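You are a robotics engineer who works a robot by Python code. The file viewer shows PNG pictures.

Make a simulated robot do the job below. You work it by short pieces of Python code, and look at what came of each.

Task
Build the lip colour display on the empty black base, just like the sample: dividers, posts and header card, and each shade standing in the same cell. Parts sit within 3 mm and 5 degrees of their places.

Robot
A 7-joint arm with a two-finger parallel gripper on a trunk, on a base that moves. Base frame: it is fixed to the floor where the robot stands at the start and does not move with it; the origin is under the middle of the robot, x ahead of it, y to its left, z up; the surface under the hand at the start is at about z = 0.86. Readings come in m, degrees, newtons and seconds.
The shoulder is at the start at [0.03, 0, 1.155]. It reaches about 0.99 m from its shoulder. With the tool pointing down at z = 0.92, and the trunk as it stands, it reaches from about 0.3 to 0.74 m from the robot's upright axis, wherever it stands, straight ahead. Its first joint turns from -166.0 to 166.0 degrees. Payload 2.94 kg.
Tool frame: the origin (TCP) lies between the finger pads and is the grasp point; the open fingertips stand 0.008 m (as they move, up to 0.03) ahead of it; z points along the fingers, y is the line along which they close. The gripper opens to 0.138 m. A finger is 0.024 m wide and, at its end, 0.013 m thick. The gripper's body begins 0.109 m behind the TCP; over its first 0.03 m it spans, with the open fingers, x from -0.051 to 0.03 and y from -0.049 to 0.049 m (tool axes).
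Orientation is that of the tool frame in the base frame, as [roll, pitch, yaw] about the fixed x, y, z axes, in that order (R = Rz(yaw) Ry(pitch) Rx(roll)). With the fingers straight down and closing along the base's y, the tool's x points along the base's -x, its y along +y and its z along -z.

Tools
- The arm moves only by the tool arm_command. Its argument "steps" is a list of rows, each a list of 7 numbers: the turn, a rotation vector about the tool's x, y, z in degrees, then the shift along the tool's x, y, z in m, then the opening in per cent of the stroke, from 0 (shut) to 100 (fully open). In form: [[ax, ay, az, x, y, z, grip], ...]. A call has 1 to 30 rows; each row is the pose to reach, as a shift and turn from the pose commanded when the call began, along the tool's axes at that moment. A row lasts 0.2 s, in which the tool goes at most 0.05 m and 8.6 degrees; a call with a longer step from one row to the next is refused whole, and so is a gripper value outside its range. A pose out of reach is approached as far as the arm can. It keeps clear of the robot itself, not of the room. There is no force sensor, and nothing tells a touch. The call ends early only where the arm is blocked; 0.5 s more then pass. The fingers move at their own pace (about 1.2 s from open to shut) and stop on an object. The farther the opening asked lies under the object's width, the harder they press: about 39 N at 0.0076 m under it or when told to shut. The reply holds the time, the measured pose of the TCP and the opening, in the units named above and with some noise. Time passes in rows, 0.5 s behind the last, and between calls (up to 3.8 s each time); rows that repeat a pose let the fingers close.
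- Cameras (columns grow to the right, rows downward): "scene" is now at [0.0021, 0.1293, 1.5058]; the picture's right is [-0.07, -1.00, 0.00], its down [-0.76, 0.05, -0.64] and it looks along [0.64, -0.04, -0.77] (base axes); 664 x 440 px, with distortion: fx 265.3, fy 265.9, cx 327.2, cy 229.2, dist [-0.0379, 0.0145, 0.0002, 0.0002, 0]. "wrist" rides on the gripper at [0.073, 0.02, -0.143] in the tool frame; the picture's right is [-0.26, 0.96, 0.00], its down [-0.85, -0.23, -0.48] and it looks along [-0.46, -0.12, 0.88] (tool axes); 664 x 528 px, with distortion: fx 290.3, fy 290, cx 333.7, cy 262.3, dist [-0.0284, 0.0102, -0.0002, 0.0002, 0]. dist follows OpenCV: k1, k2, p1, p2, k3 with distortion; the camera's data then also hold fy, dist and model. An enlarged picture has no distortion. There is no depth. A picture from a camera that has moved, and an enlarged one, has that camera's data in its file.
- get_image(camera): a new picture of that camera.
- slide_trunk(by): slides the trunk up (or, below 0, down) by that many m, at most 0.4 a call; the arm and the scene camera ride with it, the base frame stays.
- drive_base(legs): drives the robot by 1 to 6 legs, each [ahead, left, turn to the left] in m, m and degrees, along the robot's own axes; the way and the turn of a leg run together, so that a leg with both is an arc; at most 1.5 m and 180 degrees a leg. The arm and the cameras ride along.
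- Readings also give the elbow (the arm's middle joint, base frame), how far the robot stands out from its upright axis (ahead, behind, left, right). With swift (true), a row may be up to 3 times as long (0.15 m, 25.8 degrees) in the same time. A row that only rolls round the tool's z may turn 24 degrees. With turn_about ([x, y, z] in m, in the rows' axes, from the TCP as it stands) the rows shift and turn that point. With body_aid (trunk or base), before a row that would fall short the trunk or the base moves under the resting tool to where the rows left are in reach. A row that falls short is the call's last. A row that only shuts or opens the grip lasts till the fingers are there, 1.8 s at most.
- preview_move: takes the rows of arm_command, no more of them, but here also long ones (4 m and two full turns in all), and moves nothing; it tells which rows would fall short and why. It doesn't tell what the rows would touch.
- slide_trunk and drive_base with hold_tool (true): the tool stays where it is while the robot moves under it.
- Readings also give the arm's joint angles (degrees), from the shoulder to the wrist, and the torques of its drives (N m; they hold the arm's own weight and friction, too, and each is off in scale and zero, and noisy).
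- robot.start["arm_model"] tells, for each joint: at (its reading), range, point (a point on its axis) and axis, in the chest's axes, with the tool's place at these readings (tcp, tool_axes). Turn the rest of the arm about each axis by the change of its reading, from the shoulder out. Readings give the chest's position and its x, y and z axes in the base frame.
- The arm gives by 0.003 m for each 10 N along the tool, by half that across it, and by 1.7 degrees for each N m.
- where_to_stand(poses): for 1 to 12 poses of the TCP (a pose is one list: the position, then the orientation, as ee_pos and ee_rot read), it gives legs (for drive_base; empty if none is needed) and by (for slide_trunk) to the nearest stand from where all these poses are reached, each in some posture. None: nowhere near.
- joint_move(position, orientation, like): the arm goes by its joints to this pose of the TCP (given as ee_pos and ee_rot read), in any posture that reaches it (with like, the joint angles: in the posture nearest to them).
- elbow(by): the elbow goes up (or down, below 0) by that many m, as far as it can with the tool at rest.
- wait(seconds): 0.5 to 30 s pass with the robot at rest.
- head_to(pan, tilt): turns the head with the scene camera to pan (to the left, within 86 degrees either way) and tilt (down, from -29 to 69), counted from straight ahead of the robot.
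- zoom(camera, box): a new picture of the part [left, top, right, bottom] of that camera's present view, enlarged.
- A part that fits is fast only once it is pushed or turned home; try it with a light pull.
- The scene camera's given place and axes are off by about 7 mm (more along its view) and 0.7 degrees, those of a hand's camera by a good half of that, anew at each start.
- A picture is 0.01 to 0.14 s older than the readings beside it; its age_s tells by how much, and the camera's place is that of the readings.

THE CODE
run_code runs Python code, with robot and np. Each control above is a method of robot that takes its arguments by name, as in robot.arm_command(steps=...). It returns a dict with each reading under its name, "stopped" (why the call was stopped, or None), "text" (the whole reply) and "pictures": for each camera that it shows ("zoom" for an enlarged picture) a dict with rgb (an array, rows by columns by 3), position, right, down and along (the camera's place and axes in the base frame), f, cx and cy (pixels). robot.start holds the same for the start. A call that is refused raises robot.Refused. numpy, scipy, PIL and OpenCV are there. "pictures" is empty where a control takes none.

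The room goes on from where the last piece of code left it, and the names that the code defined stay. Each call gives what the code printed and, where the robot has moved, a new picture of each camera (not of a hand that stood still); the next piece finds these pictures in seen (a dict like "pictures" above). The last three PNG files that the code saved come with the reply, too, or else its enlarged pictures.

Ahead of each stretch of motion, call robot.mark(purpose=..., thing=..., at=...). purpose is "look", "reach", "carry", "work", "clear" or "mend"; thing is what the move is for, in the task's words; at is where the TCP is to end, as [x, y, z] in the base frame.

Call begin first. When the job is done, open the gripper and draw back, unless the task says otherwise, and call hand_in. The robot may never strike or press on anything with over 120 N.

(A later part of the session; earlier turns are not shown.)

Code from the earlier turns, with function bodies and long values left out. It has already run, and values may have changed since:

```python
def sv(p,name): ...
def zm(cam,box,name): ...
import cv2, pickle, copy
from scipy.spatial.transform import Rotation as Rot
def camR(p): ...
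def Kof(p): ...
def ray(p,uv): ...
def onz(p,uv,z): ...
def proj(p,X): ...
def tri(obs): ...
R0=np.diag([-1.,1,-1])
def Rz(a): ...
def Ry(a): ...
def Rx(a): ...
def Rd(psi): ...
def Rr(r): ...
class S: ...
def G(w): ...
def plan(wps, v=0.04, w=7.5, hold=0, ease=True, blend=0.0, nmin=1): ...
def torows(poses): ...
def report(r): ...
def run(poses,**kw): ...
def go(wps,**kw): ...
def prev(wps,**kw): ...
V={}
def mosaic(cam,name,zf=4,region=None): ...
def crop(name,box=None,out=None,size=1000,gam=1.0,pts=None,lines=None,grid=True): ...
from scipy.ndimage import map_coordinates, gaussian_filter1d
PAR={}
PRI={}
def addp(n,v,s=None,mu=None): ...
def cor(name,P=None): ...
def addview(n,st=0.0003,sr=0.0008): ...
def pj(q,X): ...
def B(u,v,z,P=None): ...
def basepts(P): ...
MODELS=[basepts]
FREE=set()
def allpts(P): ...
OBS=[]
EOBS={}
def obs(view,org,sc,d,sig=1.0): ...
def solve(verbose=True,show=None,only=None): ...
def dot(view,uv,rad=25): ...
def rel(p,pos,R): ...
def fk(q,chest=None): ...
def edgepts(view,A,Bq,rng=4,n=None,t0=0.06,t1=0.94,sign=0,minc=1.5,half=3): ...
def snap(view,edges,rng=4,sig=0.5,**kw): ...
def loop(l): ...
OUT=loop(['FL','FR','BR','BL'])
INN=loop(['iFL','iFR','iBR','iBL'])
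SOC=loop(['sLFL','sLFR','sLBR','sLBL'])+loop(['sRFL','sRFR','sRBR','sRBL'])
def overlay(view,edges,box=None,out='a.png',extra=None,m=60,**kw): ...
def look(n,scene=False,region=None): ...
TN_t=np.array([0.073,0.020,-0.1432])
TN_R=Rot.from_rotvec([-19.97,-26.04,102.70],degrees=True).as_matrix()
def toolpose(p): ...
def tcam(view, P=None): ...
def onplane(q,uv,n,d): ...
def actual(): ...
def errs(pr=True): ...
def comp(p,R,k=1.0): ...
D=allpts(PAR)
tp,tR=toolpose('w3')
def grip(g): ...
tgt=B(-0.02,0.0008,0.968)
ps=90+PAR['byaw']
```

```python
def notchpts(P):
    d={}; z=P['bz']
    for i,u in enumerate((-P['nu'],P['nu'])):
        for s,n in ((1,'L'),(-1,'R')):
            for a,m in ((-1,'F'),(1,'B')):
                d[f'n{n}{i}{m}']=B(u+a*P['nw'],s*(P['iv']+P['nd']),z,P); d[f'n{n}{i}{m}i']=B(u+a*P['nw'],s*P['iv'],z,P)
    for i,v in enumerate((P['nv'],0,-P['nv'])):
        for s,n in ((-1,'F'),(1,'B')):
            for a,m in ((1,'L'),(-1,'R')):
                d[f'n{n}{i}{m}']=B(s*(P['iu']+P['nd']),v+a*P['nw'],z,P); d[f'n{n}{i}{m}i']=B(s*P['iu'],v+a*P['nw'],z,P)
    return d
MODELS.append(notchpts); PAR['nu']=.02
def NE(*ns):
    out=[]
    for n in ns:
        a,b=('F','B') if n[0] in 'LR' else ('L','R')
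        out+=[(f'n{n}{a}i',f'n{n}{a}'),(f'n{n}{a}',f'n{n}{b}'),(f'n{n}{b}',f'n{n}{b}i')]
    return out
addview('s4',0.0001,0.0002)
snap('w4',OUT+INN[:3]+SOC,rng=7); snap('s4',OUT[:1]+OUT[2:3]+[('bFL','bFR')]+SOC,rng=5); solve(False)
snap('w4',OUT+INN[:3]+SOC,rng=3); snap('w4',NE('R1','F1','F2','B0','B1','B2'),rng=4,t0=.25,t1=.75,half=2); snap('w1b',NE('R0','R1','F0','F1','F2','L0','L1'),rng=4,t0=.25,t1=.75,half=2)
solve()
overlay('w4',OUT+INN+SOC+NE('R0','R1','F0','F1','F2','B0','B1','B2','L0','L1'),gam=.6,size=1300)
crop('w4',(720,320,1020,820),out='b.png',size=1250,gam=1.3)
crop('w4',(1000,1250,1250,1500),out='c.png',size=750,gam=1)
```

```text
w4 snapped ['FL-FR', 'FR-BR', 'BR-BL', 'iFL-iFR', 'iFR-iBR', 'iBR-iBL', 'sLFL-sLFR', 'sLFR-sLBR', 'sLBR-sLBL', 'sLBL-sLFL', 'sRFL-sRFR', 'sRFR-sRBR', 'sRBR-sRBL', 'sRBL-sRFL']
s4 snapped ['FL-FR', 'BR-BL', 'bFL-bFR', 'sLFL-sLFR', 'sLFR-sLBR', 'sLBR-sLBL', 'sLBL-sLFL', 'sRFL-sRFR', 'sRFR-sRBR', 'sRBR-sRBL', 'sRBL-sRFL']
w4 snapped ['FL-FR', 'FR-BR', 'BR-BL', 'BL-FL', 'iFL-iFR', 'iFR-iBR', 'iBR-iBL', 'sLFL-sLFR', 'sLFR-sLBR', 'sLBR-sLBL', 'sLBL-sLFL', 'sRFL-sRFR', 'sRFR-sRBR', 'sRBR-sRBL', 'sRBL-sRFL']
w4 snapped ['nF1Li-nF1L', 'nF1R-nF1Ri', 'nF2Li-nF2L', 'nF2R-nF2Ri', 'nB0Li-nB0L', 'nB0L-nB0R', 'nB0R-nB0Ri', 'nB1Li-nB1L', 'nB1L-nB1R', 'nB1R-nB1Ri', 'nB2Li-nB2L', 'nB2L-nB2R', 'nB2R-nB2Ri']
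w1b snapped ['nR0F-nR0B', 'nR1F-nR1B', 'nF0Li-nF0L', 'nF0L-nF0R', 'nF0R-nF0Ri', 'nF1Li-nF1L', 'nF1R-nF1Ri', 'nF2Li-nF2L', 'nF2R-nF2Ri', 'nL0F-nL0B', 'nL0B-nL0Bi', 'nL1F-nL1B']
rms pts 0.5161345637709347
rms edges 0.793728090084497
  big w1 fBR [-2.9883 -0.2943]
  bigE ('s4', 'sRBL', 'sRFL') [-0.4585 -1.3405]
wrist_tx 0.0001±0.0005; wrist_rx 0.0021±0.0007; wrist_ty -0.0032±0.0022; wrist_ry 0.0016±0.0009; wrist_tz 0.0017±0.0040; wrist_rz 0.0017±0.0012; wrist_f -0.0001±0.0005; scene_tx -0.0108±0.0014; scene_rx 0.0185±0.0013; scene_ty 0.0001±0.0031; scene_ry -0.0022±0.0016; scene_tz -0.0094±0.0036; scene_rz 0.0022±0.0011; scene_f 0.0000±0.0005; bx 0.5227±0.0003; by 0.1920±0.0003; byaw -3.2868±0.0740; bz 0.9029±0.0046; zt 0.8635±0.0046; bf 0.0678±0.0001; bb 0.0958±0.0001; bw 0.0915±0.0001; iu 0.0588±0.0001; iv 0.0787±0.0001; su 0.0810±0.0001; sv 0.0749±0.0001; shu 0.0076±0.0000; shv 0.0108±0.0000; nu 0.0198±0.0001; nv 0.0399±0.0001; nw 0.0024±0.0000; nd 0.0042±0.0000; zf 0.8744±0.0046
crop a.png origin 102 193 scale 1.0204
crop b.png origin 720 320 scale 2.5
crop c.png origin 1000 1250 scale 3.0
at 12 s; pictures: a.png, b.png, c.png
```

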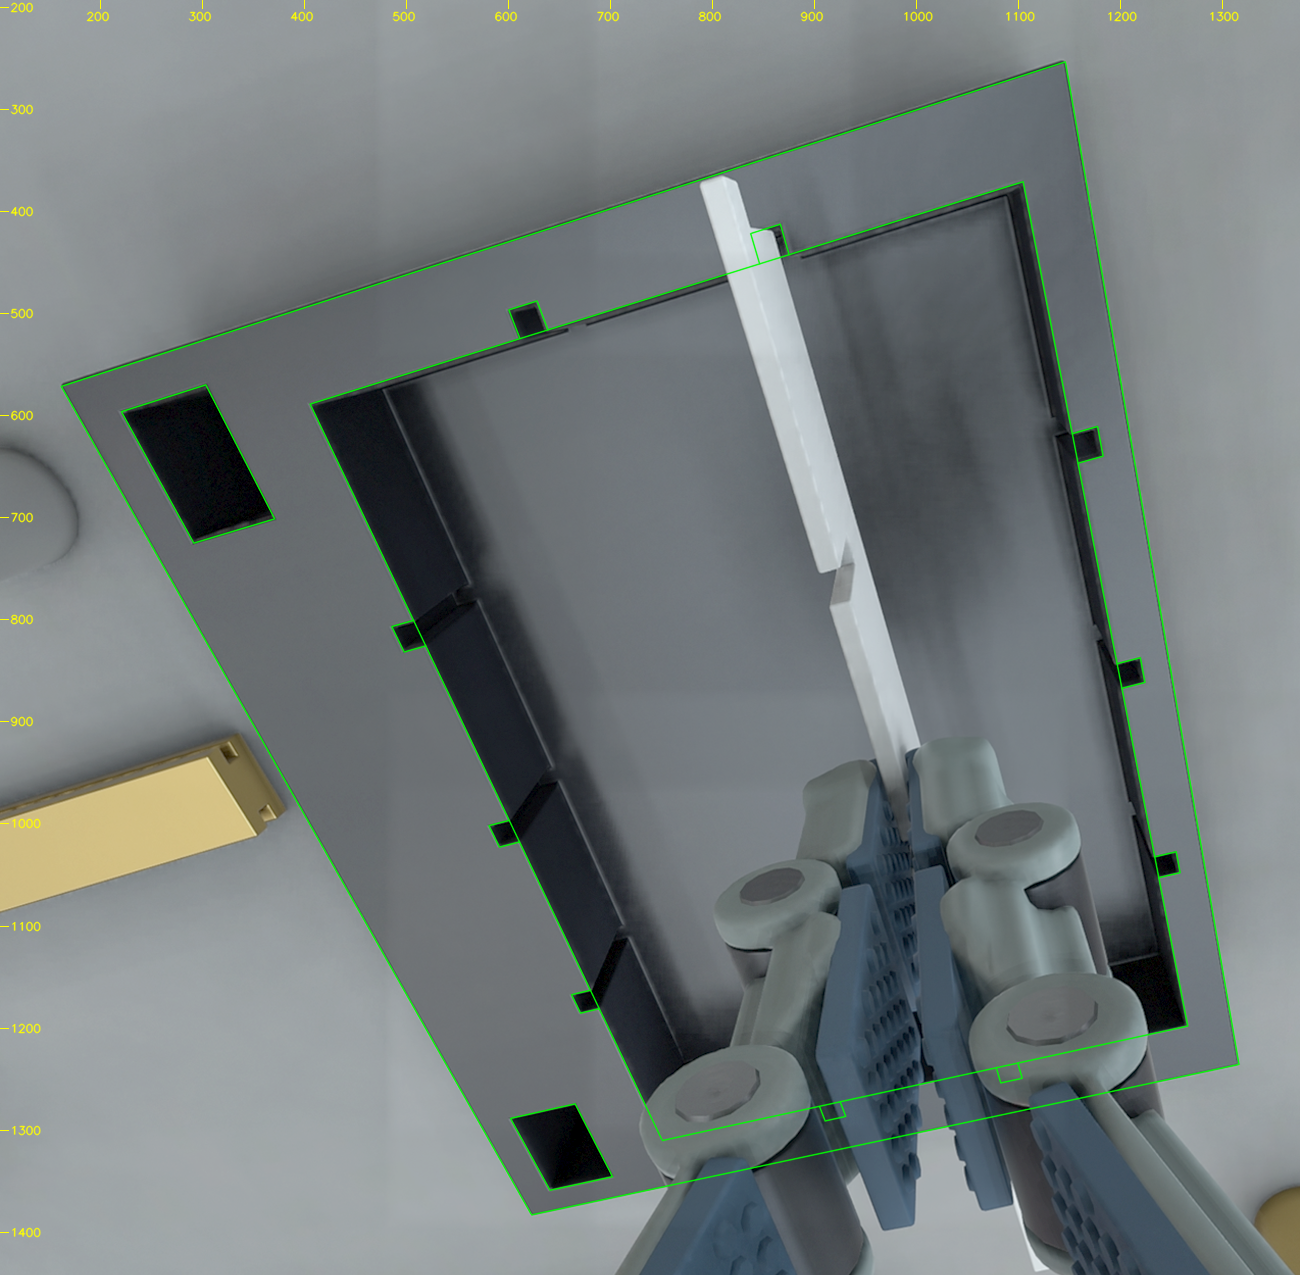

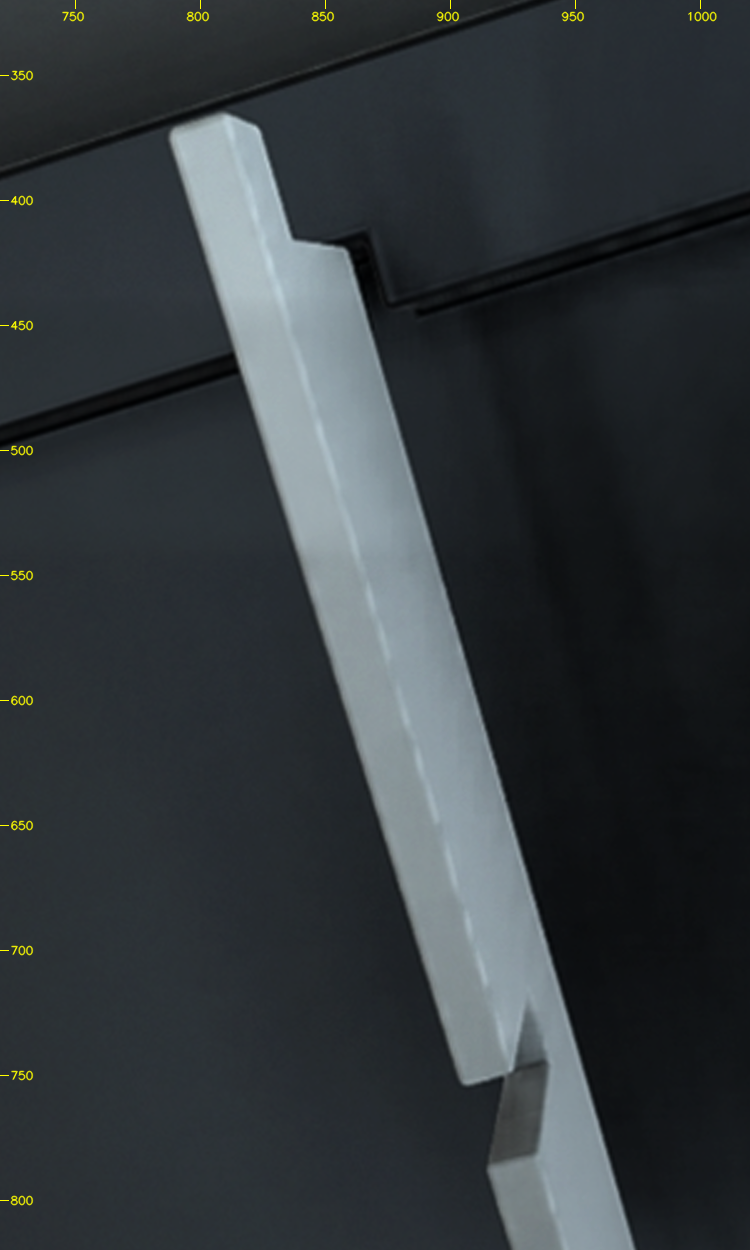

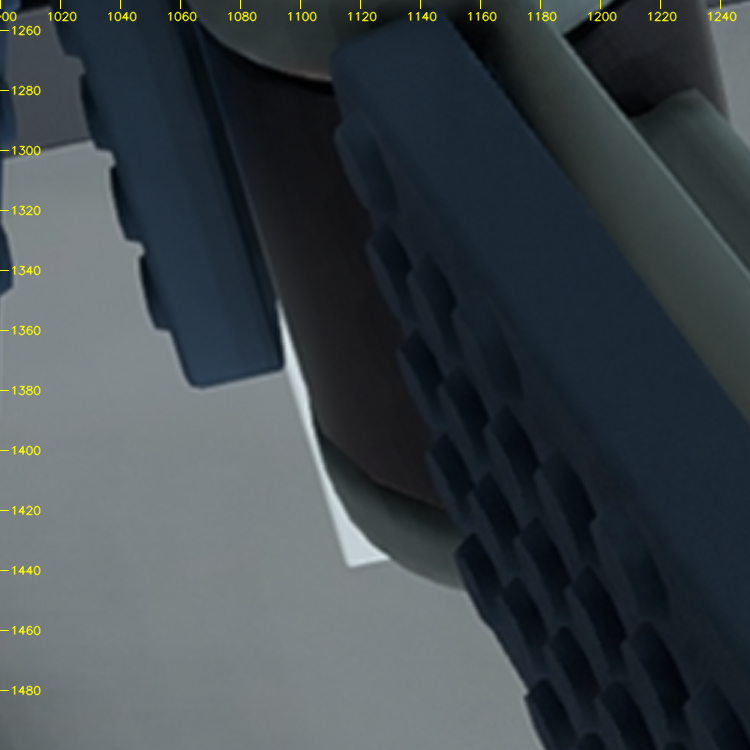

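```python
for n,v,s in [('dLe',.087,.002),('dLb',.082,.002),('dSe',.067,.002),('dSb',.062,.002),('dt',.0015,.0003),('dhe',.01,.003),('dH',.04,.003),('dsw',.0024,.0005)]: addp(n,v,s)
DIV={}
def objpose(n,P=None):
    P=P or PAR; return np.array([P[n+'.x'],P[n+'.y'],P[n+'.z']]), Rz(P[n+'.yaw'])@Ry(P[n+'.ry'])@Rx(P[n+'.rx'])
def addobj(n,p,yaw,st=0.01,sr=1.0):
    for a,x in zip('xyz',p): addp(n+'.'+a,x,st)
    addp(n+'.yaw',yaw,3); addp(n+'.rx',0,sr); addp(n+'.ry',0,sr)
def divloc(kind,P):
    Le,Lb=P['d'+kind+'e'],P['d'+kind+'b']; d={}
    for s,n in ((1,'L'),(-1,'R')):
        for a,m in ((-1,'F'),(1,'B')):
            t=a*P['dt']; d[n+m+'t']=(t,s*Le,0); d[n+m+'e']=(t,s*Le,-P['dhe']); d[n+m+'i']=(t,s*Lb,-P['dhe']); d[n+m+'b']=(t,s*Lb,-P['dH'])
            if kind=='L': d[n+m+'so']=(t,s*(P['nv']+P['dsw']),0); d[n+m+'si']=(t,s*(P['nv']-P['dsw']),0)
            else: d[n+m+'so']=(t,s*(P['nu']+P['dsw']),-P['dH']); d[n+m+'si']=(t,s*(P['nu']-P['dsw']),-P['dH'])
    return d
def divpts(P):
    d={}
    for n,kind in DIV.items():
        p,R=objpose(n,P)
        for k,x in divloc(kind,P).items(): d[n+k]=p+R@x
    return d
MODELS.append(divpts)
def DE(n): 
    e=[]
    for m in 'FB': e+=loop([n+'L'+m+'t',n+'R'+m+'t',n+'R'+m+'e',n+'R'+m+'i',n+'R'+m+'b',n+'L'+m+'b',n+'L'+m+'i',n+'L'+m+'e'])
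    return e+[(n+s+'F'+k,n+s+'B'+k) for s in 'LR' for k in 'tb']
def toB(X):
    a=np.radians(PAR['byaw']); d=np.array(X)[:2]-[PAR['bx'],PAR['by']]; return np.array([d[0]*np.cos(a)+d[1]*np.sin(a),-d[0]*np.sin(a)+d[1]*np.cos(a),X[2]-PAR['bz']])
tp,tR=toolpose('w4'); DIV['A']='L'; addobj('A',tp+tR@[0.0008,0,0.0146],-3.2)
obs('w4',(720,320),2.5,dict(ARBt=(169,131),ARFt=(226,112),ARFe=(260,129),ARFi=(292,239),ARFb=(350,248),ARBso=(464,1086),ARFso=(513,1073),ARBsi=(487,1167),ARFsi=(537,1153)),0.8)
obs('w4',(1000,1250),3,dict(ALBt=(348,567)),0.8)
obs('s4',(0,0),1.6517,dict(ALBt=(213,362.5),ALFe=(220,394),ALFi=(239,395),ALFb=(253,458),ARBt=(821,353),ARFe=(821.5,386),ARFi=(804,387),ARFb=(806,449)),0.8)
solve(show=lambda n:n[0] in 'Adb' and n[:-2] not in FREE)
D=allpts(PAR)
for k in ('ALFb','ALBb','ARFb','ARBb','ALFt','ARFt'): print(k,(toB(D[k])*1000).round(1))
tp,tR=toolpose('w4'); p,R=objpose('A'); print('in tool',tR.T@(p-tp),Rot.from_matrix(tR.T@R@(R0.T@Rz(-90)).T).as_rotvec(degrees=True))
overlay('s4',DE('A')+OUT,out='c.png')
```

```text
rms pts 0.5189471035809482
rms edges 0.7934199661412175
  big w1 fBR [-2.9832 -0.2919]
  bigE ('s4', 'sRBL', 'sRFL') [-0.3841 -1.255 ]
bx 0.5227±0.0003; by 0.1920±0.0003; byaw -3.2843±0.0740; bz 0.9028±0.0042; bf 0.0678±0.0001; bb 0.0958±0.0001; bw 0.0915±0.0001; dLe 0.0867±0.0001; dLb 0.0817±0.0001; dSe 0.0670±0.0020; dSb 0.0620±0.0020; dt 0.0014±0.0000; dhe 0.0113±0.0004; dH 0.0396±0.0006; dsw 0.0022±0.0001; A.x 0.5018±0.0004; A.y 0.1931±0.0003; A.z 0.9542±0.0042; A.yaw -3.2566±0.0907; A.rx -0.2299±0.0977; A.ry -0.1139±0.2199
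ALFb [-22.2  81.4  11.5]
ALBb [-19.5  81.4  11.5]
ARFb [-22.1 -81.9  12.2]
ARBb [-19.4 -81.9  12.2]
ALFt [-22.3  86.6  51.1]
ARFt [-22.2 -86.8  51.8]
in tool [0.0011 0.0012 0.0136] [0.0179 0.3038 0.0098]
crop c.png origin 64 60 scale 1.9841
at 12 s; pictures: c.png
```

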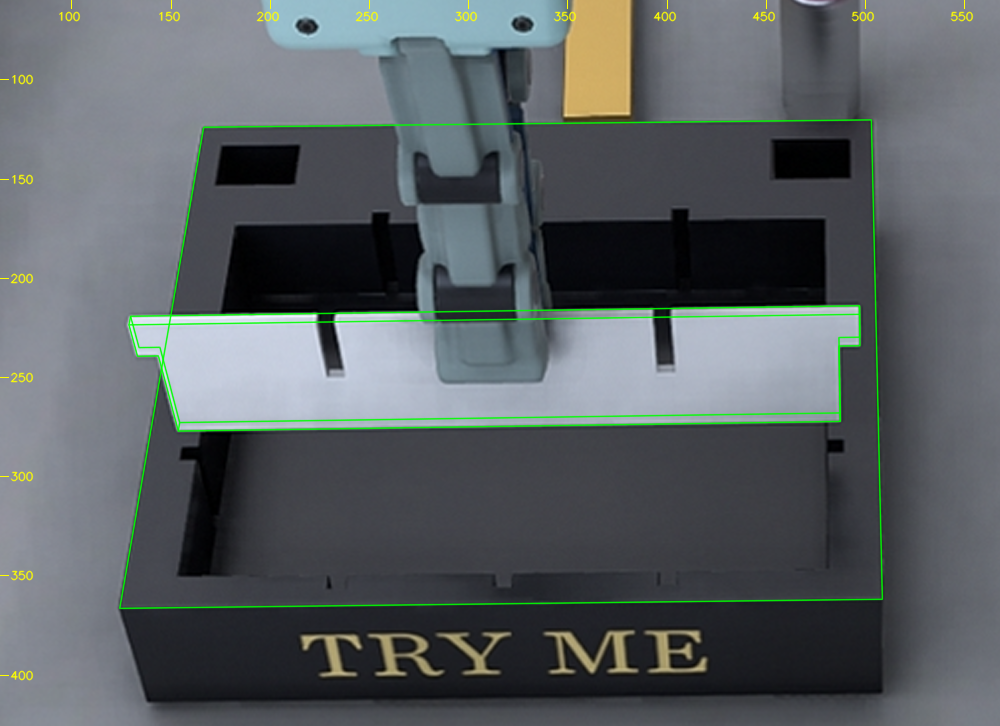

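```python
def hold_from(view,n):
    tp,tR=toolpose(view); p,R=objpose(n); S.hp,S.hR=tR.T@(p-tp),tR.T@R
def tool_for(p,R):
    tR=R@S.hR.T; return np.array(p)-tR@S.hp,tR
def held():
    return S.ap+S.aR@S.hp,S.aR@S.hR
def show_held(tip=(0,0,0),yaw0=0):
    p,R=held(); e=Rot.from_matrix(Rz(PAR['byaw']).T@R@Rz(yaw0).T).as_rotvec(degrees=True)
    print('   held tip in base frame mm',(toB(p+R@np.array(tip))*1000).round(2),'rot',e.round(2))
def put(p,R,v=0.01,hold=2,tip=(0,0,0),yaw0=0,k=1.0,g=None,via=()):
    # p: where the tip of the held thing is to be
    tp,tR=tool_for(np.array(p)-R@np.array(tip),R); cp,cR=comp(tp,tR,k)
    r=go(list(via)+[(cp,cR,S.g if g is None else g,v)],v=v,hold=hold); errs(); show_held(tip,yaw0); return r
hold_from('w4','A'); errs(); tipD=(0,0,-PAR['dH']); show_held(tipD)
RB=Rz(PAR['byaw'])
put(B(-0.02,0,PAR['bz']+0.002),RB,tip=tipD,v=0.01);
```

```text
actual [0.5031 0.1941 0.9678] rot vs down [-0.1  -0.07 86.75] act-cmd mm [ 0.5  0.5 -0.2] deg [ 0.07 -0.1  -0.05]
   held tip in base frame mm [-20.81  -0.23  11.86] rot [-0.23 -0.11  0.03]
t 13.3 pos [0.504, 0.194, 0.9584] err mm [0.6 0.4 0.3] rot err [-0.04 -0.21 -0.08] w 0.0027 stop None 
   q [-14.2, 33.7, 10.6, 98.2, -7.6, 48.7, -58.7] tau [0.19, -18.73, 1.89, -6.64, -0.01, -0.11, -0.08] chest [0.0, -0.0003, 1.1536]
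   actual [0.5046 0.1923 0.9574] rot vs down [-0.04 -0.1  86.75] act-cmd mm [ 1.2 -1.3 -0.7] deg [-0.14 -0.15 -0.03]
   held tip in base frame mm [-19.17  -1.93   1.48] rot [-0.2  -0.06  0.02]
at 13 s; pictures: scene, wrist
```

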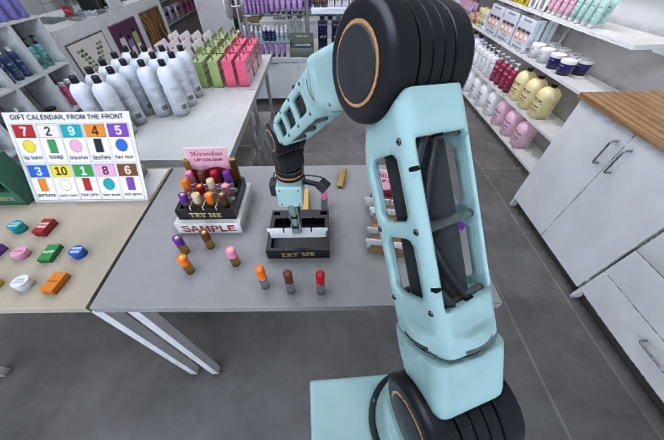

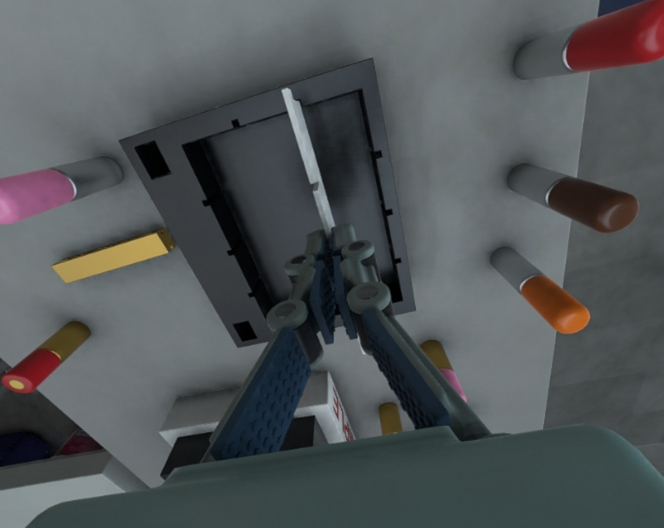

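```python
def vispose(view,edges,rng=8,verbose=True,more=None):
    # tool pose from the base's edges alone
    for a in 'xyz': PRI[view+'_t'+a]=(0,0.003); PRI[view+'_r'+a]=(0,0.002)
    only=lambda n:n.startswith(view+'_')
    keepO,keepE=list(OBS),dict(EOBS)
    OBS[:]=[o for o in keepO if o[0]==view]; EOBS.clear()
    import io,contextlib
    with contextlib.redirect_stdout(io.StringIO()):
        snap(view,edges,rng=rng); solve(False,only=only); snap(view,edges,rng=3)
        if more: snap(view,more,rng=3,t0=.25,t1=.75,half=2)
    print(len(EOBS),'edges'); solve(verbose,show=only,only=only)
    new=dict(EOBS); OBS[:]=keepO; EOBS.clear(); EOBS.update(keepE); EOBS.update(new)
    for a in 'xyz': PRI[view+'_t'+a]=(0,0.0003); PRI[view+'_r'+a]=(0,0.0008)
    return truetool(view)
def truetool(view):
    q=cor(view); c=tcam(view); R=q['R']@c['R'].T; return q['position']-R@c['position'],R
look('w5',region=(100,40,440,360))
p,R=vispose('w5',OUT+INN[:3]+SOC); print(p,toolpose('w5')[0],S.last['ee_pos'],truetool('w4')[0])
```

```text
w5 cam rel ee (array([  74.4,   19.1, -142.4]), array([-19.93, -25.91, 102.68])) rel cmd (array([  73.9,   19.1, -142.6]), array([-19.74, -26.1 , 102.7 ]))
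9 edges
rms edges 0.4795052182007768
w5_tx -0.0011±0.0001; w5_rx -0.0003±0.0010; w5_ty 0.0009±0.0001; w5_ry 0.0005±0.0017; w5_tz 0.0008±0.0002; w5_rz 0.0003±0.0005
[0.5036 0.1931 0.9582] [0.5046 0.1923 0.9574] [0.504, 0.194, 0.9584] [0.5029 0.1942 0.9681]
at 13 s; pictures: 211_zoom.png, 212_zoom.png, 213_zoom.png
```

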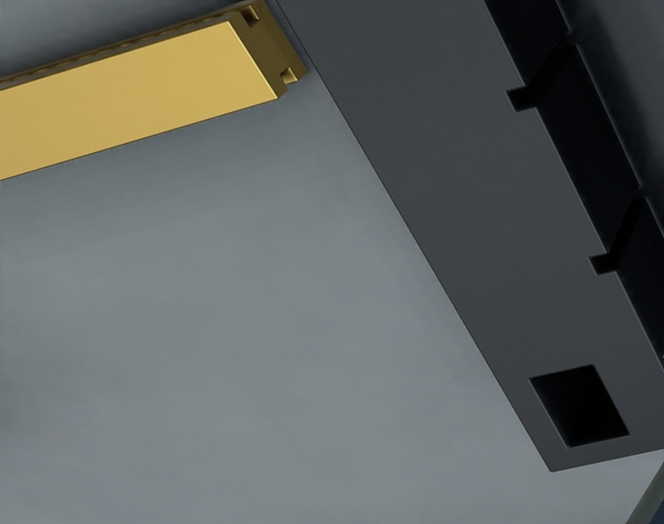

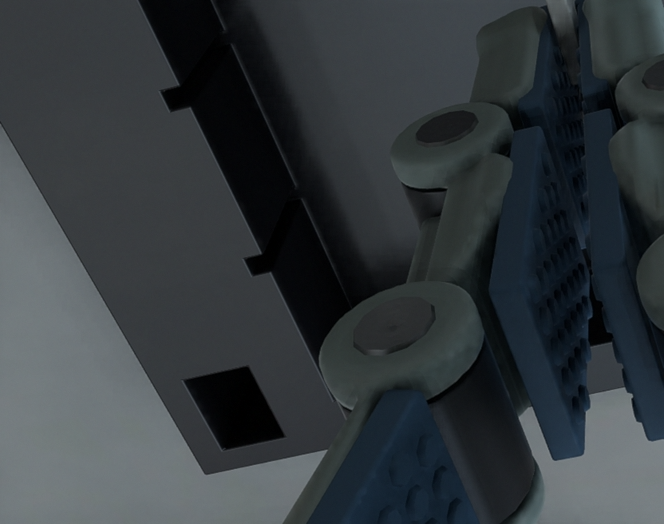

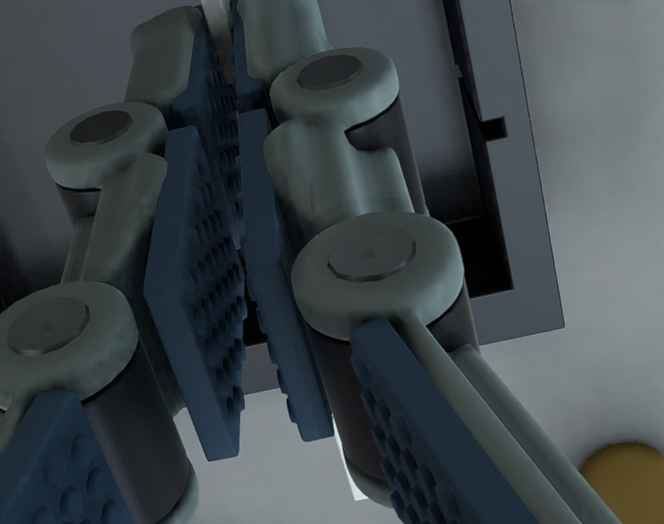

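```python
import io,contextlib
def fuse(campose,r,cp,cR):
    p1,R1=campose; ps=[p1,np.array(r['ee_pos']),cp]; Rs=Rot.from_matrix(np.array([R1,Rr(r),cR]))
    return np.average(ps,0,[1,1,.7]),Rs.mean([1,1,.4]).as_matrix()
def fuseview(n):
    p=V[n]
    if 'raw' in p: return
    p['raw']={k:p[k] for k in('position','right','down','along')}
    tp,tR=fuse(toolpose(p),p['r'],p['cp'],p['cR']); R=tR@TN_R
    p.update(position=tp+tR@TN_t,right=R[:,0],down=R[:,1],along=R[:,2])
def setpri(n):
    for a in 'xyz': PRI[n+'_t'+a]=(0,0.0004); PRI[n+'_r'+a]=(0,0.0012)
for n in ('w0','w1b','w2','w3','w4','w5'): fuseview(n); setpri(n)
def look(n,region=None):
    mosaic('wrist',n,region=region); fuseview(n); addview(n); setpri(n)
def actual():
    return fuse(toolpose(robot.get_image(camera='wrist')['pictures']['wrist']),S.last,S.p,S.R)
def vispose(view,edges,rng=8,verbose=False,more=None):
    for a in 'xyz': PRI[view+'_t'+a]=(0,0.002)
    only=lambda n:n.startswith(view+'_')
    keepO,keepE=list(OBS),dict(EOBS)
    OBS[:]=[o for o in keepO if o[0]==view]; EOBS.clear()
    with contextlib.redirect_stdout(io.StringIO()):
        snap(view,edges,rng=rng); solve(False,only=only); snap(view,edges,rng=3)
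        if more: snap(view,more,rng=3,t0=.25,t1=.75,half=2)
    print(len(EOBS),'edges',end=' '); solve(True,show=lambda n:n.startswith(view+'_t'),only=only)
    new=dict(EOBS); OBS[:]=keepO; EOBS.clear(); EOBS.update(keepE); EOBS.update(new); setpri(view)
    return truetool(view)
def usevis(view):
    p,R=truetool(view); S.ap,S.aR=p,R; S.ep=p-S.p; S.er=Rot.from_matrix(R@S.R.T).as_rotvec(degrees=True)
    print('   vision',p,'act-cmd mm',(S.ep*1000).round(1),'deg',S.er.round(2))
def hold_from(view,n):
    tp,tR=truetool(view); p,R=objpose(n); S.hp,S.hR=tR.T@(p-tp),tR.T@R; print('held in tool',(S.hp*1000).round(2))
solve()
for n in ('w0','w1b','w2','w3','w4','w5'): print(n,((truetool(n)[0]-V[n]['cp'])*1000).round(1),((truetool(n)[0]-V[n]['r']['ee_pos'])*1000).round(1),((truetool(n)[0]-toolpose(V[n]['raw'])[0])*1000).round(1))
hold_from('w4','A'); usevis('w5'); show_held(tipD)
crop('w5',(600,150,900,450),out='a.png',size=900,gam=.7)
```

```text
rms pts 0.5215100285700957
rms edges 0.758752135869656
  big w1 fBR [-3.0097 -0.2814]
wrist_tx -0.0001±0.0005; wrist_rx 0.0025±0.0008; wrist_ty -0.0025±0.0020; wrist_ry 0.0016±0.0010; wrist_tz 0.0018±0.0036; wrist_rz 0.0020±0.0014; wrist_f -0.0001±0.0005; scene_tx -0.0115±0.0013; scene_rx 0.0186±0.0012; scene_ty -0.0003±0.0028; scene_ry -0.0016±0.0015; scene_tz -0.0089±0.0033; scene_rz 0.0027±0.0012; scene_f 0.0000±0.0005; bx 0.5233±0.0004; by 0.1921±0.0004; byaw -3.3144±0.0846; bz 0.9030±0.0042; zt 0.8636±0.0042; bf 0.0678±0.0001; bb 0.0958±0.0001; bw 0.0915±0.0001; iu 0.0587±0.0001; iv 0.0787±0.0001; su 0.0810±0.0001; sv 0.0749±0.0001; shu 0.0077±0.0000; shv 0.0108±0.0000; nu 0.0198±0.0001; nv 0.0399±0.0001; nw 0.0024±0.0000; nd 0.0042±0.0000; zf 0.8744±0.0042; dLe 0.0867±0.0002; dLb 0.0816±0.0002; dSe 0.0670±0.0020; dSb 0.0620±0.0020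; dt 0.0014±0.0000; dhe 0.0114±0.0004; dH 0.0396±0.0006; dsw 0.0022±0.0001; A.x 0.5024±0.0004; A.y 0.1932±0.0004; A.z 0.9545±0.0042; A.yaw -3.2823±0.1002; A.rx -0.2201±0.0983; A.ry -0.1040±0.2213
w0 [-0.  -0.2  0.3] [-0.4 -0.3  0.2] [ 0.4  0.6 -0.2]
w1b [0.5 0.1 0.2] [ 0.1  0.2 -1.2] [-0.2 -0.2 -0. ]
w2 [-0.4 -0.5  1.2] [-0.4  0.7 -0. ] [-0.2 -0.1 -0.6]
w3 [-0.2  0.4  0.8] [ 0.8 -0.4 -0. ] [ 0.5  0.  -0.6]
w4 [ 0.6  0.2 -0.1] [0.1 1.1 0.2] [ 0.1 -0.3  0.1]
w5 [ 0.3 -0.8 -0.1] [-0.3 -1.2 -0.4] [-0.9  0.5  0.6]
held in tool [ 0.67  0.69 13.45]
   vision [0.5037 0.1928 0.958 ] act-cmd mm [ 0.3 -0.8 -0.1] deg [-0.12 -0.14 -0.02]
   held tip in base frame mm [-20.2   -1.26   2.  ] rot [-0.25 -0.03  0.04]
crop a.png origin 600 150 scale 3.0
at 13 s; pictures: a.png
```

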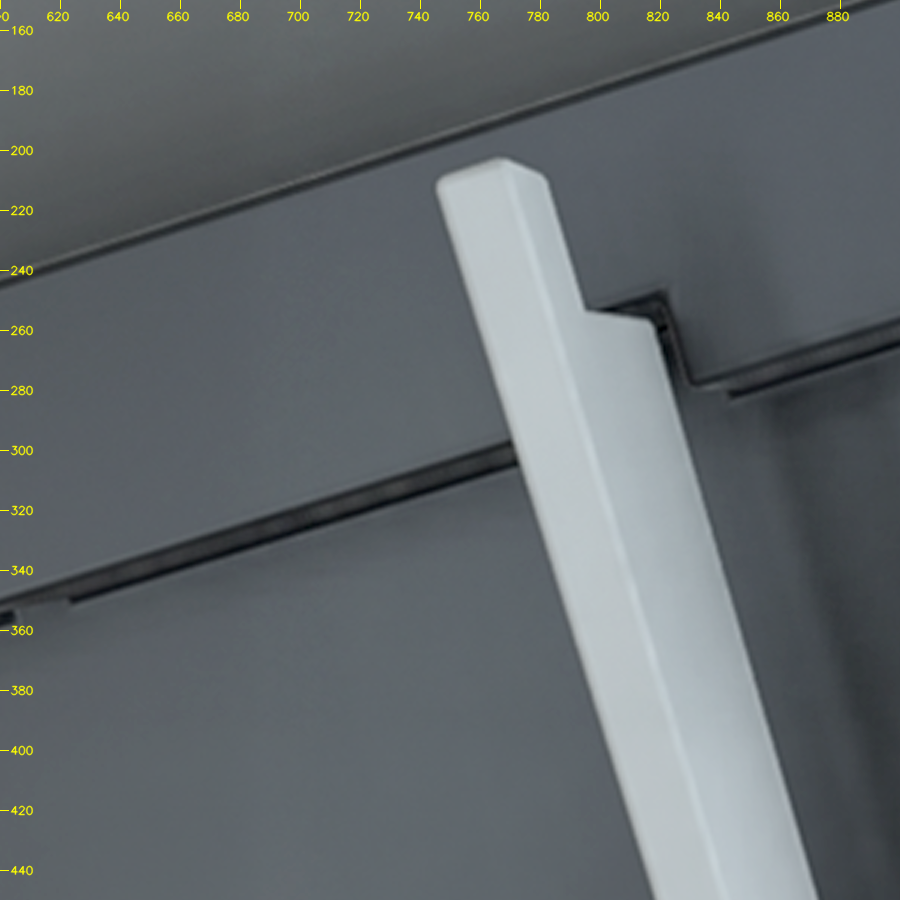

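```python
def heldlines(view,loc,edges,pre=''):
    tp,tR=truetool(view); return [(tp+tR@(S.hp+S.hR@np.array(loc[a])),tp+tR@(S.hp+S.hR@np.array(loc[b]))) for a,b in edges]
L=heldlines('w5',divloc('L',PAR),DE(''))
overlay('w5',OUT+INN+SOC+NE('R0','R1','F0','F1','F2','B0','B1','B2','L0','L1')+L,gam=.6,size=1300)
overlay('w5',OUT+INN+SOC+NE('R0','R1')+L,box=(550,150,900,450),gam=.6,size=1050,out='b.png')
print([k for k in EOBS if k[0]=='w5'])
```

```text
crop a.png origin 26 29 scale 0.9834
crop b.png origin 550 150 scale 3.0
[('w5', 'FL', 'FR'), ('w5', 'BR', 'BL'), ('w5', 'iFL', 'iFR'), ('w5', 'iFR', 'iBR'), ('w5', 'iBR', 'iBL'), ('w5', 'sLFL', 'sLFR'), ('w5', 'sLBR', 'sLBL'), ('w5', 'sRFL', 'sRFR'), ('w5', 'sRBR', 'sRBL')]
at 13 s; pictures: a.png, b.png
```

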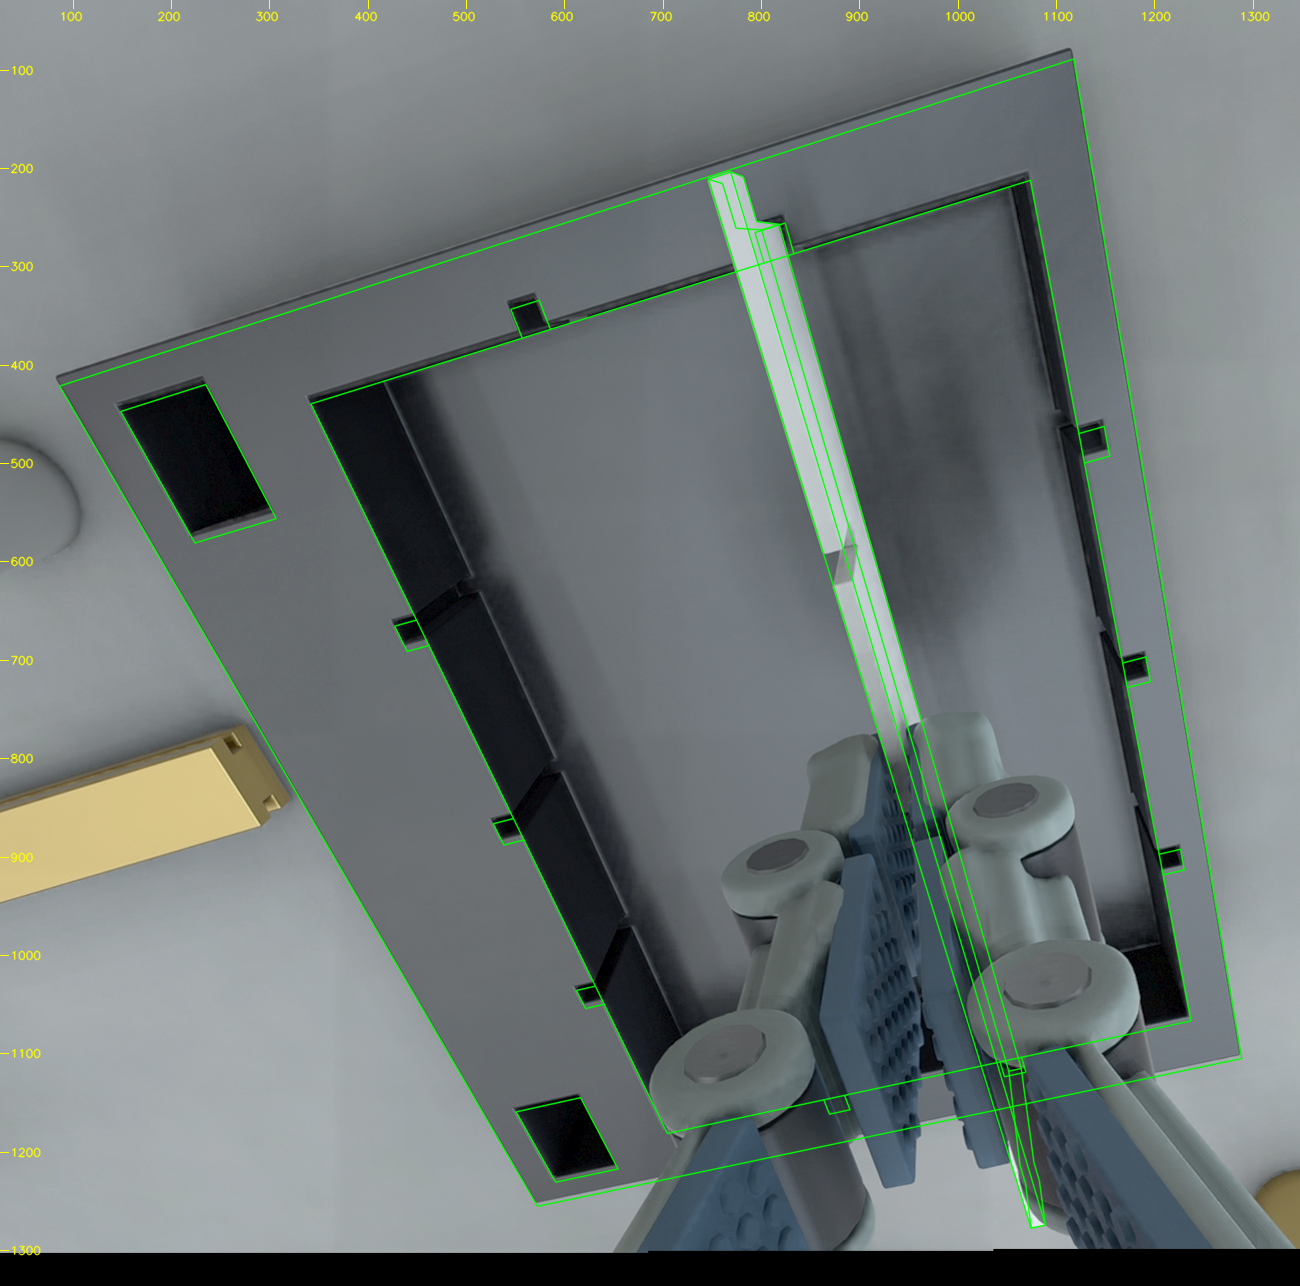

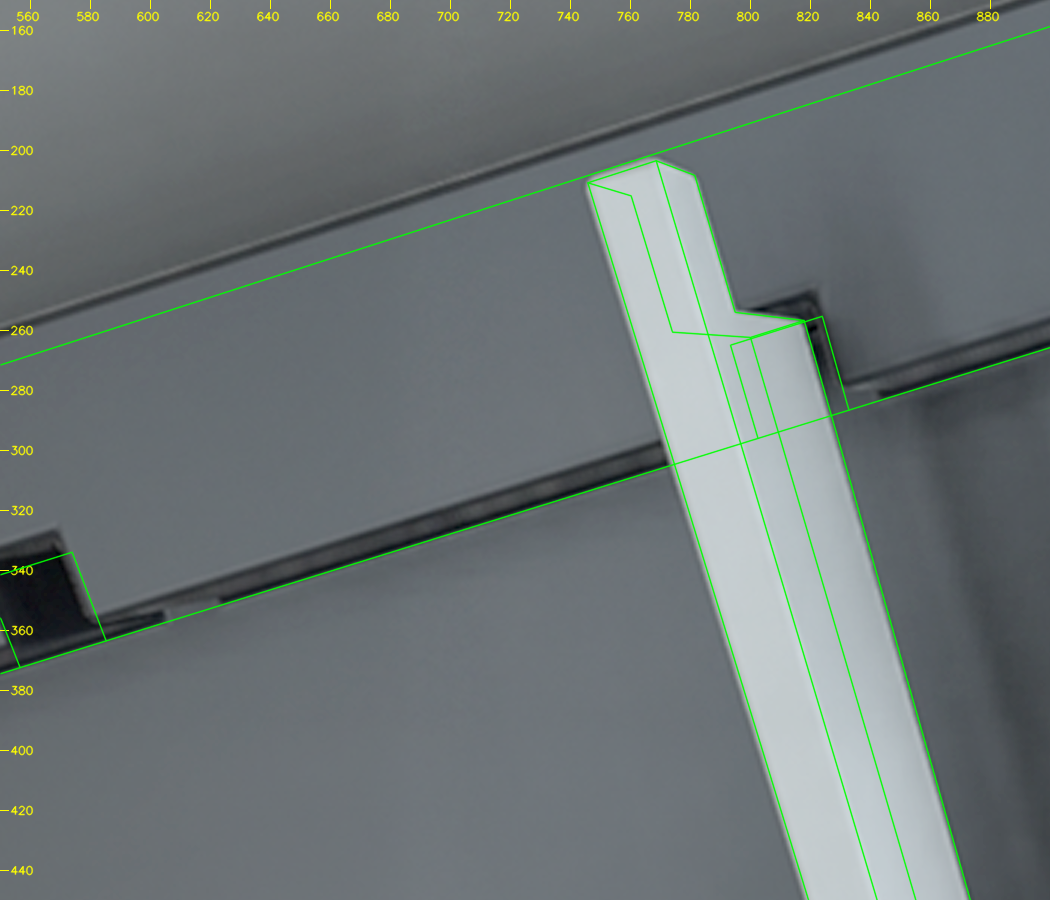

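```python
def coarse(view,loops,rng=0.004,step=0.0004,zr=0.002):
    p=V[view]; im=cv2.GaussianBlur(p['rgb'].astype(np.float32).mean(2),(0,0),1.5); im=np.log(im+15)
    gx=cv2.Sobel(im,cv2.CV_32F,1,0)/8; gy=cv2.Sobel(im,cv2.CV_32F,0,1)/8
    q=cor(view); D=allpts(PAR); X=[];N=[];W=[]
    for lp in loops:
        c=pj(q,np.mean([D[a] for a,b in lp],0))
        for a,b in lp:
            A,Bq=pj(q,D[a]),pj(q,D[b]); t=(Bq-A)/np.linalg.norm(Bq-A); n=np.array([-t[1],t[0]]); n*=np.sign((A-c)@n)
            for u in np.linspace(.08,.92,25): X.append(D[a]+(D[b]-D[a])*u); N.append(n)
    X=np.array(X);N=np.array(N); best=(-1e9,None)
    for dz in np.arange(-zr,zr+1e-9,0.001):
      for dx in np.arange(-rng,rng+1e-9,step):
        for dy in np.arange(-rng,rng+1e-9,step):
            uv=pj(q,X-[dx,dy,dz]); c=[uv[:,1],uv[:,0]]
            s=np.clip(map_coordinates(gx,c,order=1)*N[:,0]+map_coordinates(gy,c,order=1)*N[:,1],-.03,.1).sum()
            if s>best[0]: best=(s,(dx,dy,dz))
    for a,d in zip('xyz',best[1]): PAR[view+'_t'+a]+=d
    print('coarse',np.round(np.array(best[1])*1000,1),round(best[0],1))
for k in [k for k in EOBS if k[0]=='w5']: del EOBS[k]
coarse('w5',[OUT,SOC[:4],SOC[4:]])
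vispose('w5',OUT+INN[:3]+SOC,rng=3,more=NE('R1','B0','B1','B2'))
solve(False)
for n in ('w0','w1b','w2','w3','w4','w5'): print(n,'cmd',((truetool(n)[0]-V[n]['cp'])*1000).round(1),'ee',((truetool(n)[0]-V[n]['r']['ee_pos'])*1000).round(1),'cam',((truetool(n)[0]-toolpose(V[n]['raw'])[0])*1000).round(1))
hold_from('w4','A'); usevis('w5'); show_held(tipD)
L=heldlines('w5',divloc('L',PAR),DE(''))
overlay('w5',OUT+INN+SOC+NE('R0','R1')+L,box=(550,150,900,450),gam=.6,size=1050,out='b.png');
```

```text
coarse [0.  1.2 0. ] 24.2
27 edges rms edges 1.00164538222572
  bigE ('w5', 'nR1Fi', 'nR1F') [-1.3211 -1.233 ]
w5_tx -0.0004±0.0001; w5_ty 0.0007±0.0001; w5_tz -0.0001±0.0001
w0 cmd [ 0.  -0.2  0.2] ee [-0.4 -0.3  0.1] cam [ 0.5  0.6 -0.3]
w1b cmd [0.4 0.  0.2] ee [-0.   0.1 -1.2] cam [-0.4 -0.2 -0. ]
w2 cmd [-0.4 -0.6  1.2] ee [-0.4  0.6  0. ] cam [-0.2 -0.2 -0.6]
w3 cmd [-0.2  0.3  0.9] ee [ 0.8 -0.4  0.1] cam [ 0.5 -0.1 -0.5]
w4 cmd [ 0.6 -0.2 -0. ] ee [0.1 0.7 0.3] cam [ 0.1 -0.8  0.1]
w5 cmd [ 0.3 -0.1 -0.1] ee [-0.3 -0.5 -0.4] cam [-0.9  1.2  0.6]
held in tool [ 0.35  0.39 13.26]
   vision [0.5037 0.1935 0.958 ] act-cmd mm [ 0.3 -0.1 -0.1] deg [-0.12 -0.18 -0.02]
   held tip in base frame mm [-20.21  -0.11   1.87] rot [-0.25 -0.09  0.04]
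crop b.png origin 550 150 scale 3.0
at 13 s; pictures: b.png
```

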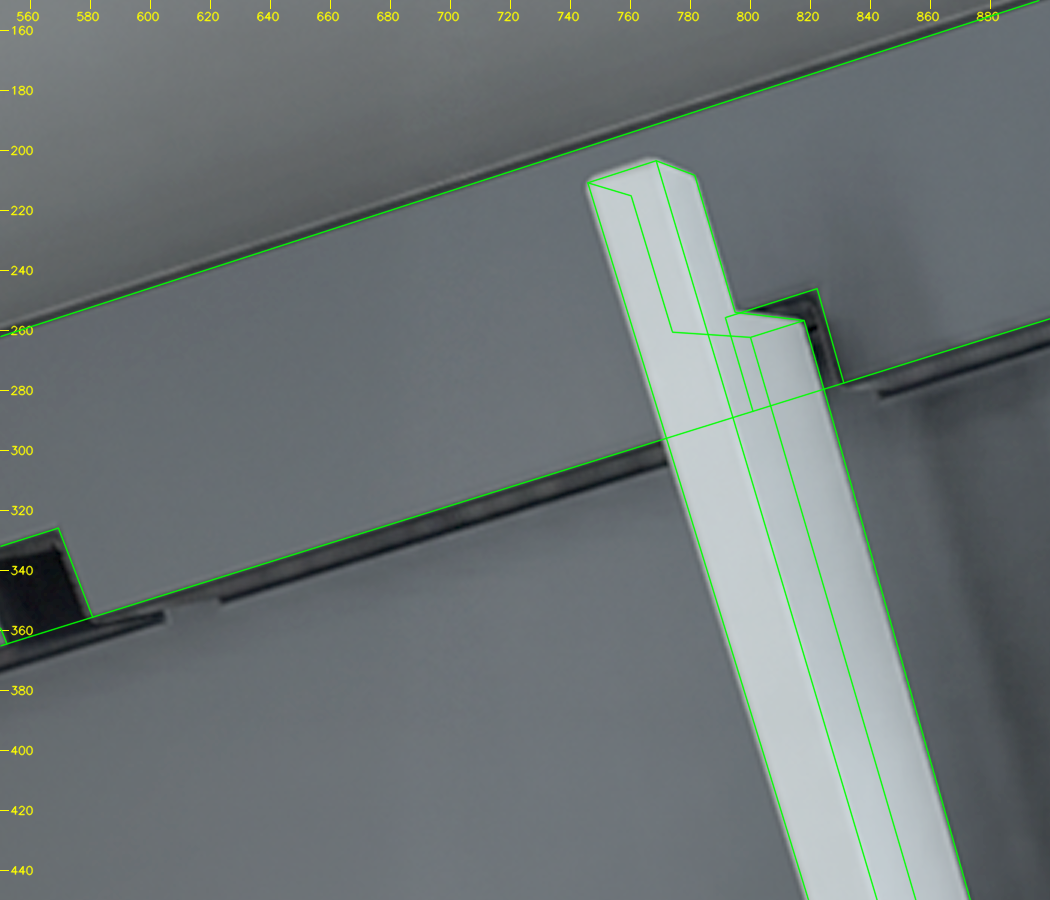

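```python
def fuse(campose,r,cp,cR):
    p1,R1=campose; ps=[p1,np.array(r['ee_pos']),cp]; Rs=Rot.from_matrix(np.array([R1,Rr(r),cR]))
    return np.average(ps,0,[1,1,1.3]),Rs.mean([1,1,.4]).as_matrix()
def dz(d,v=0.008,hold=1,dxy=(0,0),g=None):
    r=go([(S.p+[dxy[0],dxy[1],d],S.R,S.g if g is None else g)],v=v,hold=hold)
    c=toolpose(robot.get_image(camera='wrist')['pictures']['wrist'])[0]
    print('   mean of reports - cmd mm',(((c+r['ee_pos'])/2-S.p)*1000).round(1)); return r
dz(-0.0318,dxy=(0.0002,0),hold=2)
look('w6',region=(80,10,450,390))
coarse('w6',[OUT,SOC[:4],SOC[4:]]); vispose('w6',OUT+INN[:3]+SOC,rng=3); usevis('w6'); show_held(tipD)
L=heldlines('w6',divloc('L',PAR),DE(''))
overlay('w6',OUT+INN+SOC+NE('R0','R1')+L,gam=.6,size=1200,out='a.png')
mosaic('scene','s6',zf=6,region=(245,190,355,263)); crop('s6',out='c.png',size=1100,gam=.8);
```

```text
t 15.0 pos [0.505, 0.195, 0.9289] err mm [1.4 1.4 2.6] rot err [ 0.06 -0.22 -0.08] w 0.0027 stop None 
   q [-14.5, 36.6, 10.2, 99.0, -8.3, 45.0, -58.2] tau [0.05, -17.3, 1.61, -5.34, -0.06, -0.17, -0.13] chest [-0.0003, -0.0005, 1.1536]
   mean of reports - cmd mm [0.8 1.  2.3]
coarse [0.4 0.  1. ] 23.9
15 edges rms edges 1.461886858886821
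  bigE ('w6', 'FR', 'BR') [1.8964 2.3219]
  bigE ('w6', 'sRBL', 'sRFL') [1.3698 1.4027]
w6_tx 0.0002±0.0001; w6_ty -0.0003±0.0000; w6_tz 0.0010±0.0001
   vision [0.5043 0.1939 0.9288] act-cmd mm [0.7 0.3 2.4] deg [-0.01 -0.24 -0.06]
   held tip in base frame mm [-19.58   0.42 -27.37] rot [-0.14 -0.15  0.  ]
crop a.png origin -41 95 scale 0.7931
crop c.png origin 0 0 scale 1.6517
at 15 s; pictures: scene, wrist, a.png, c.png
```

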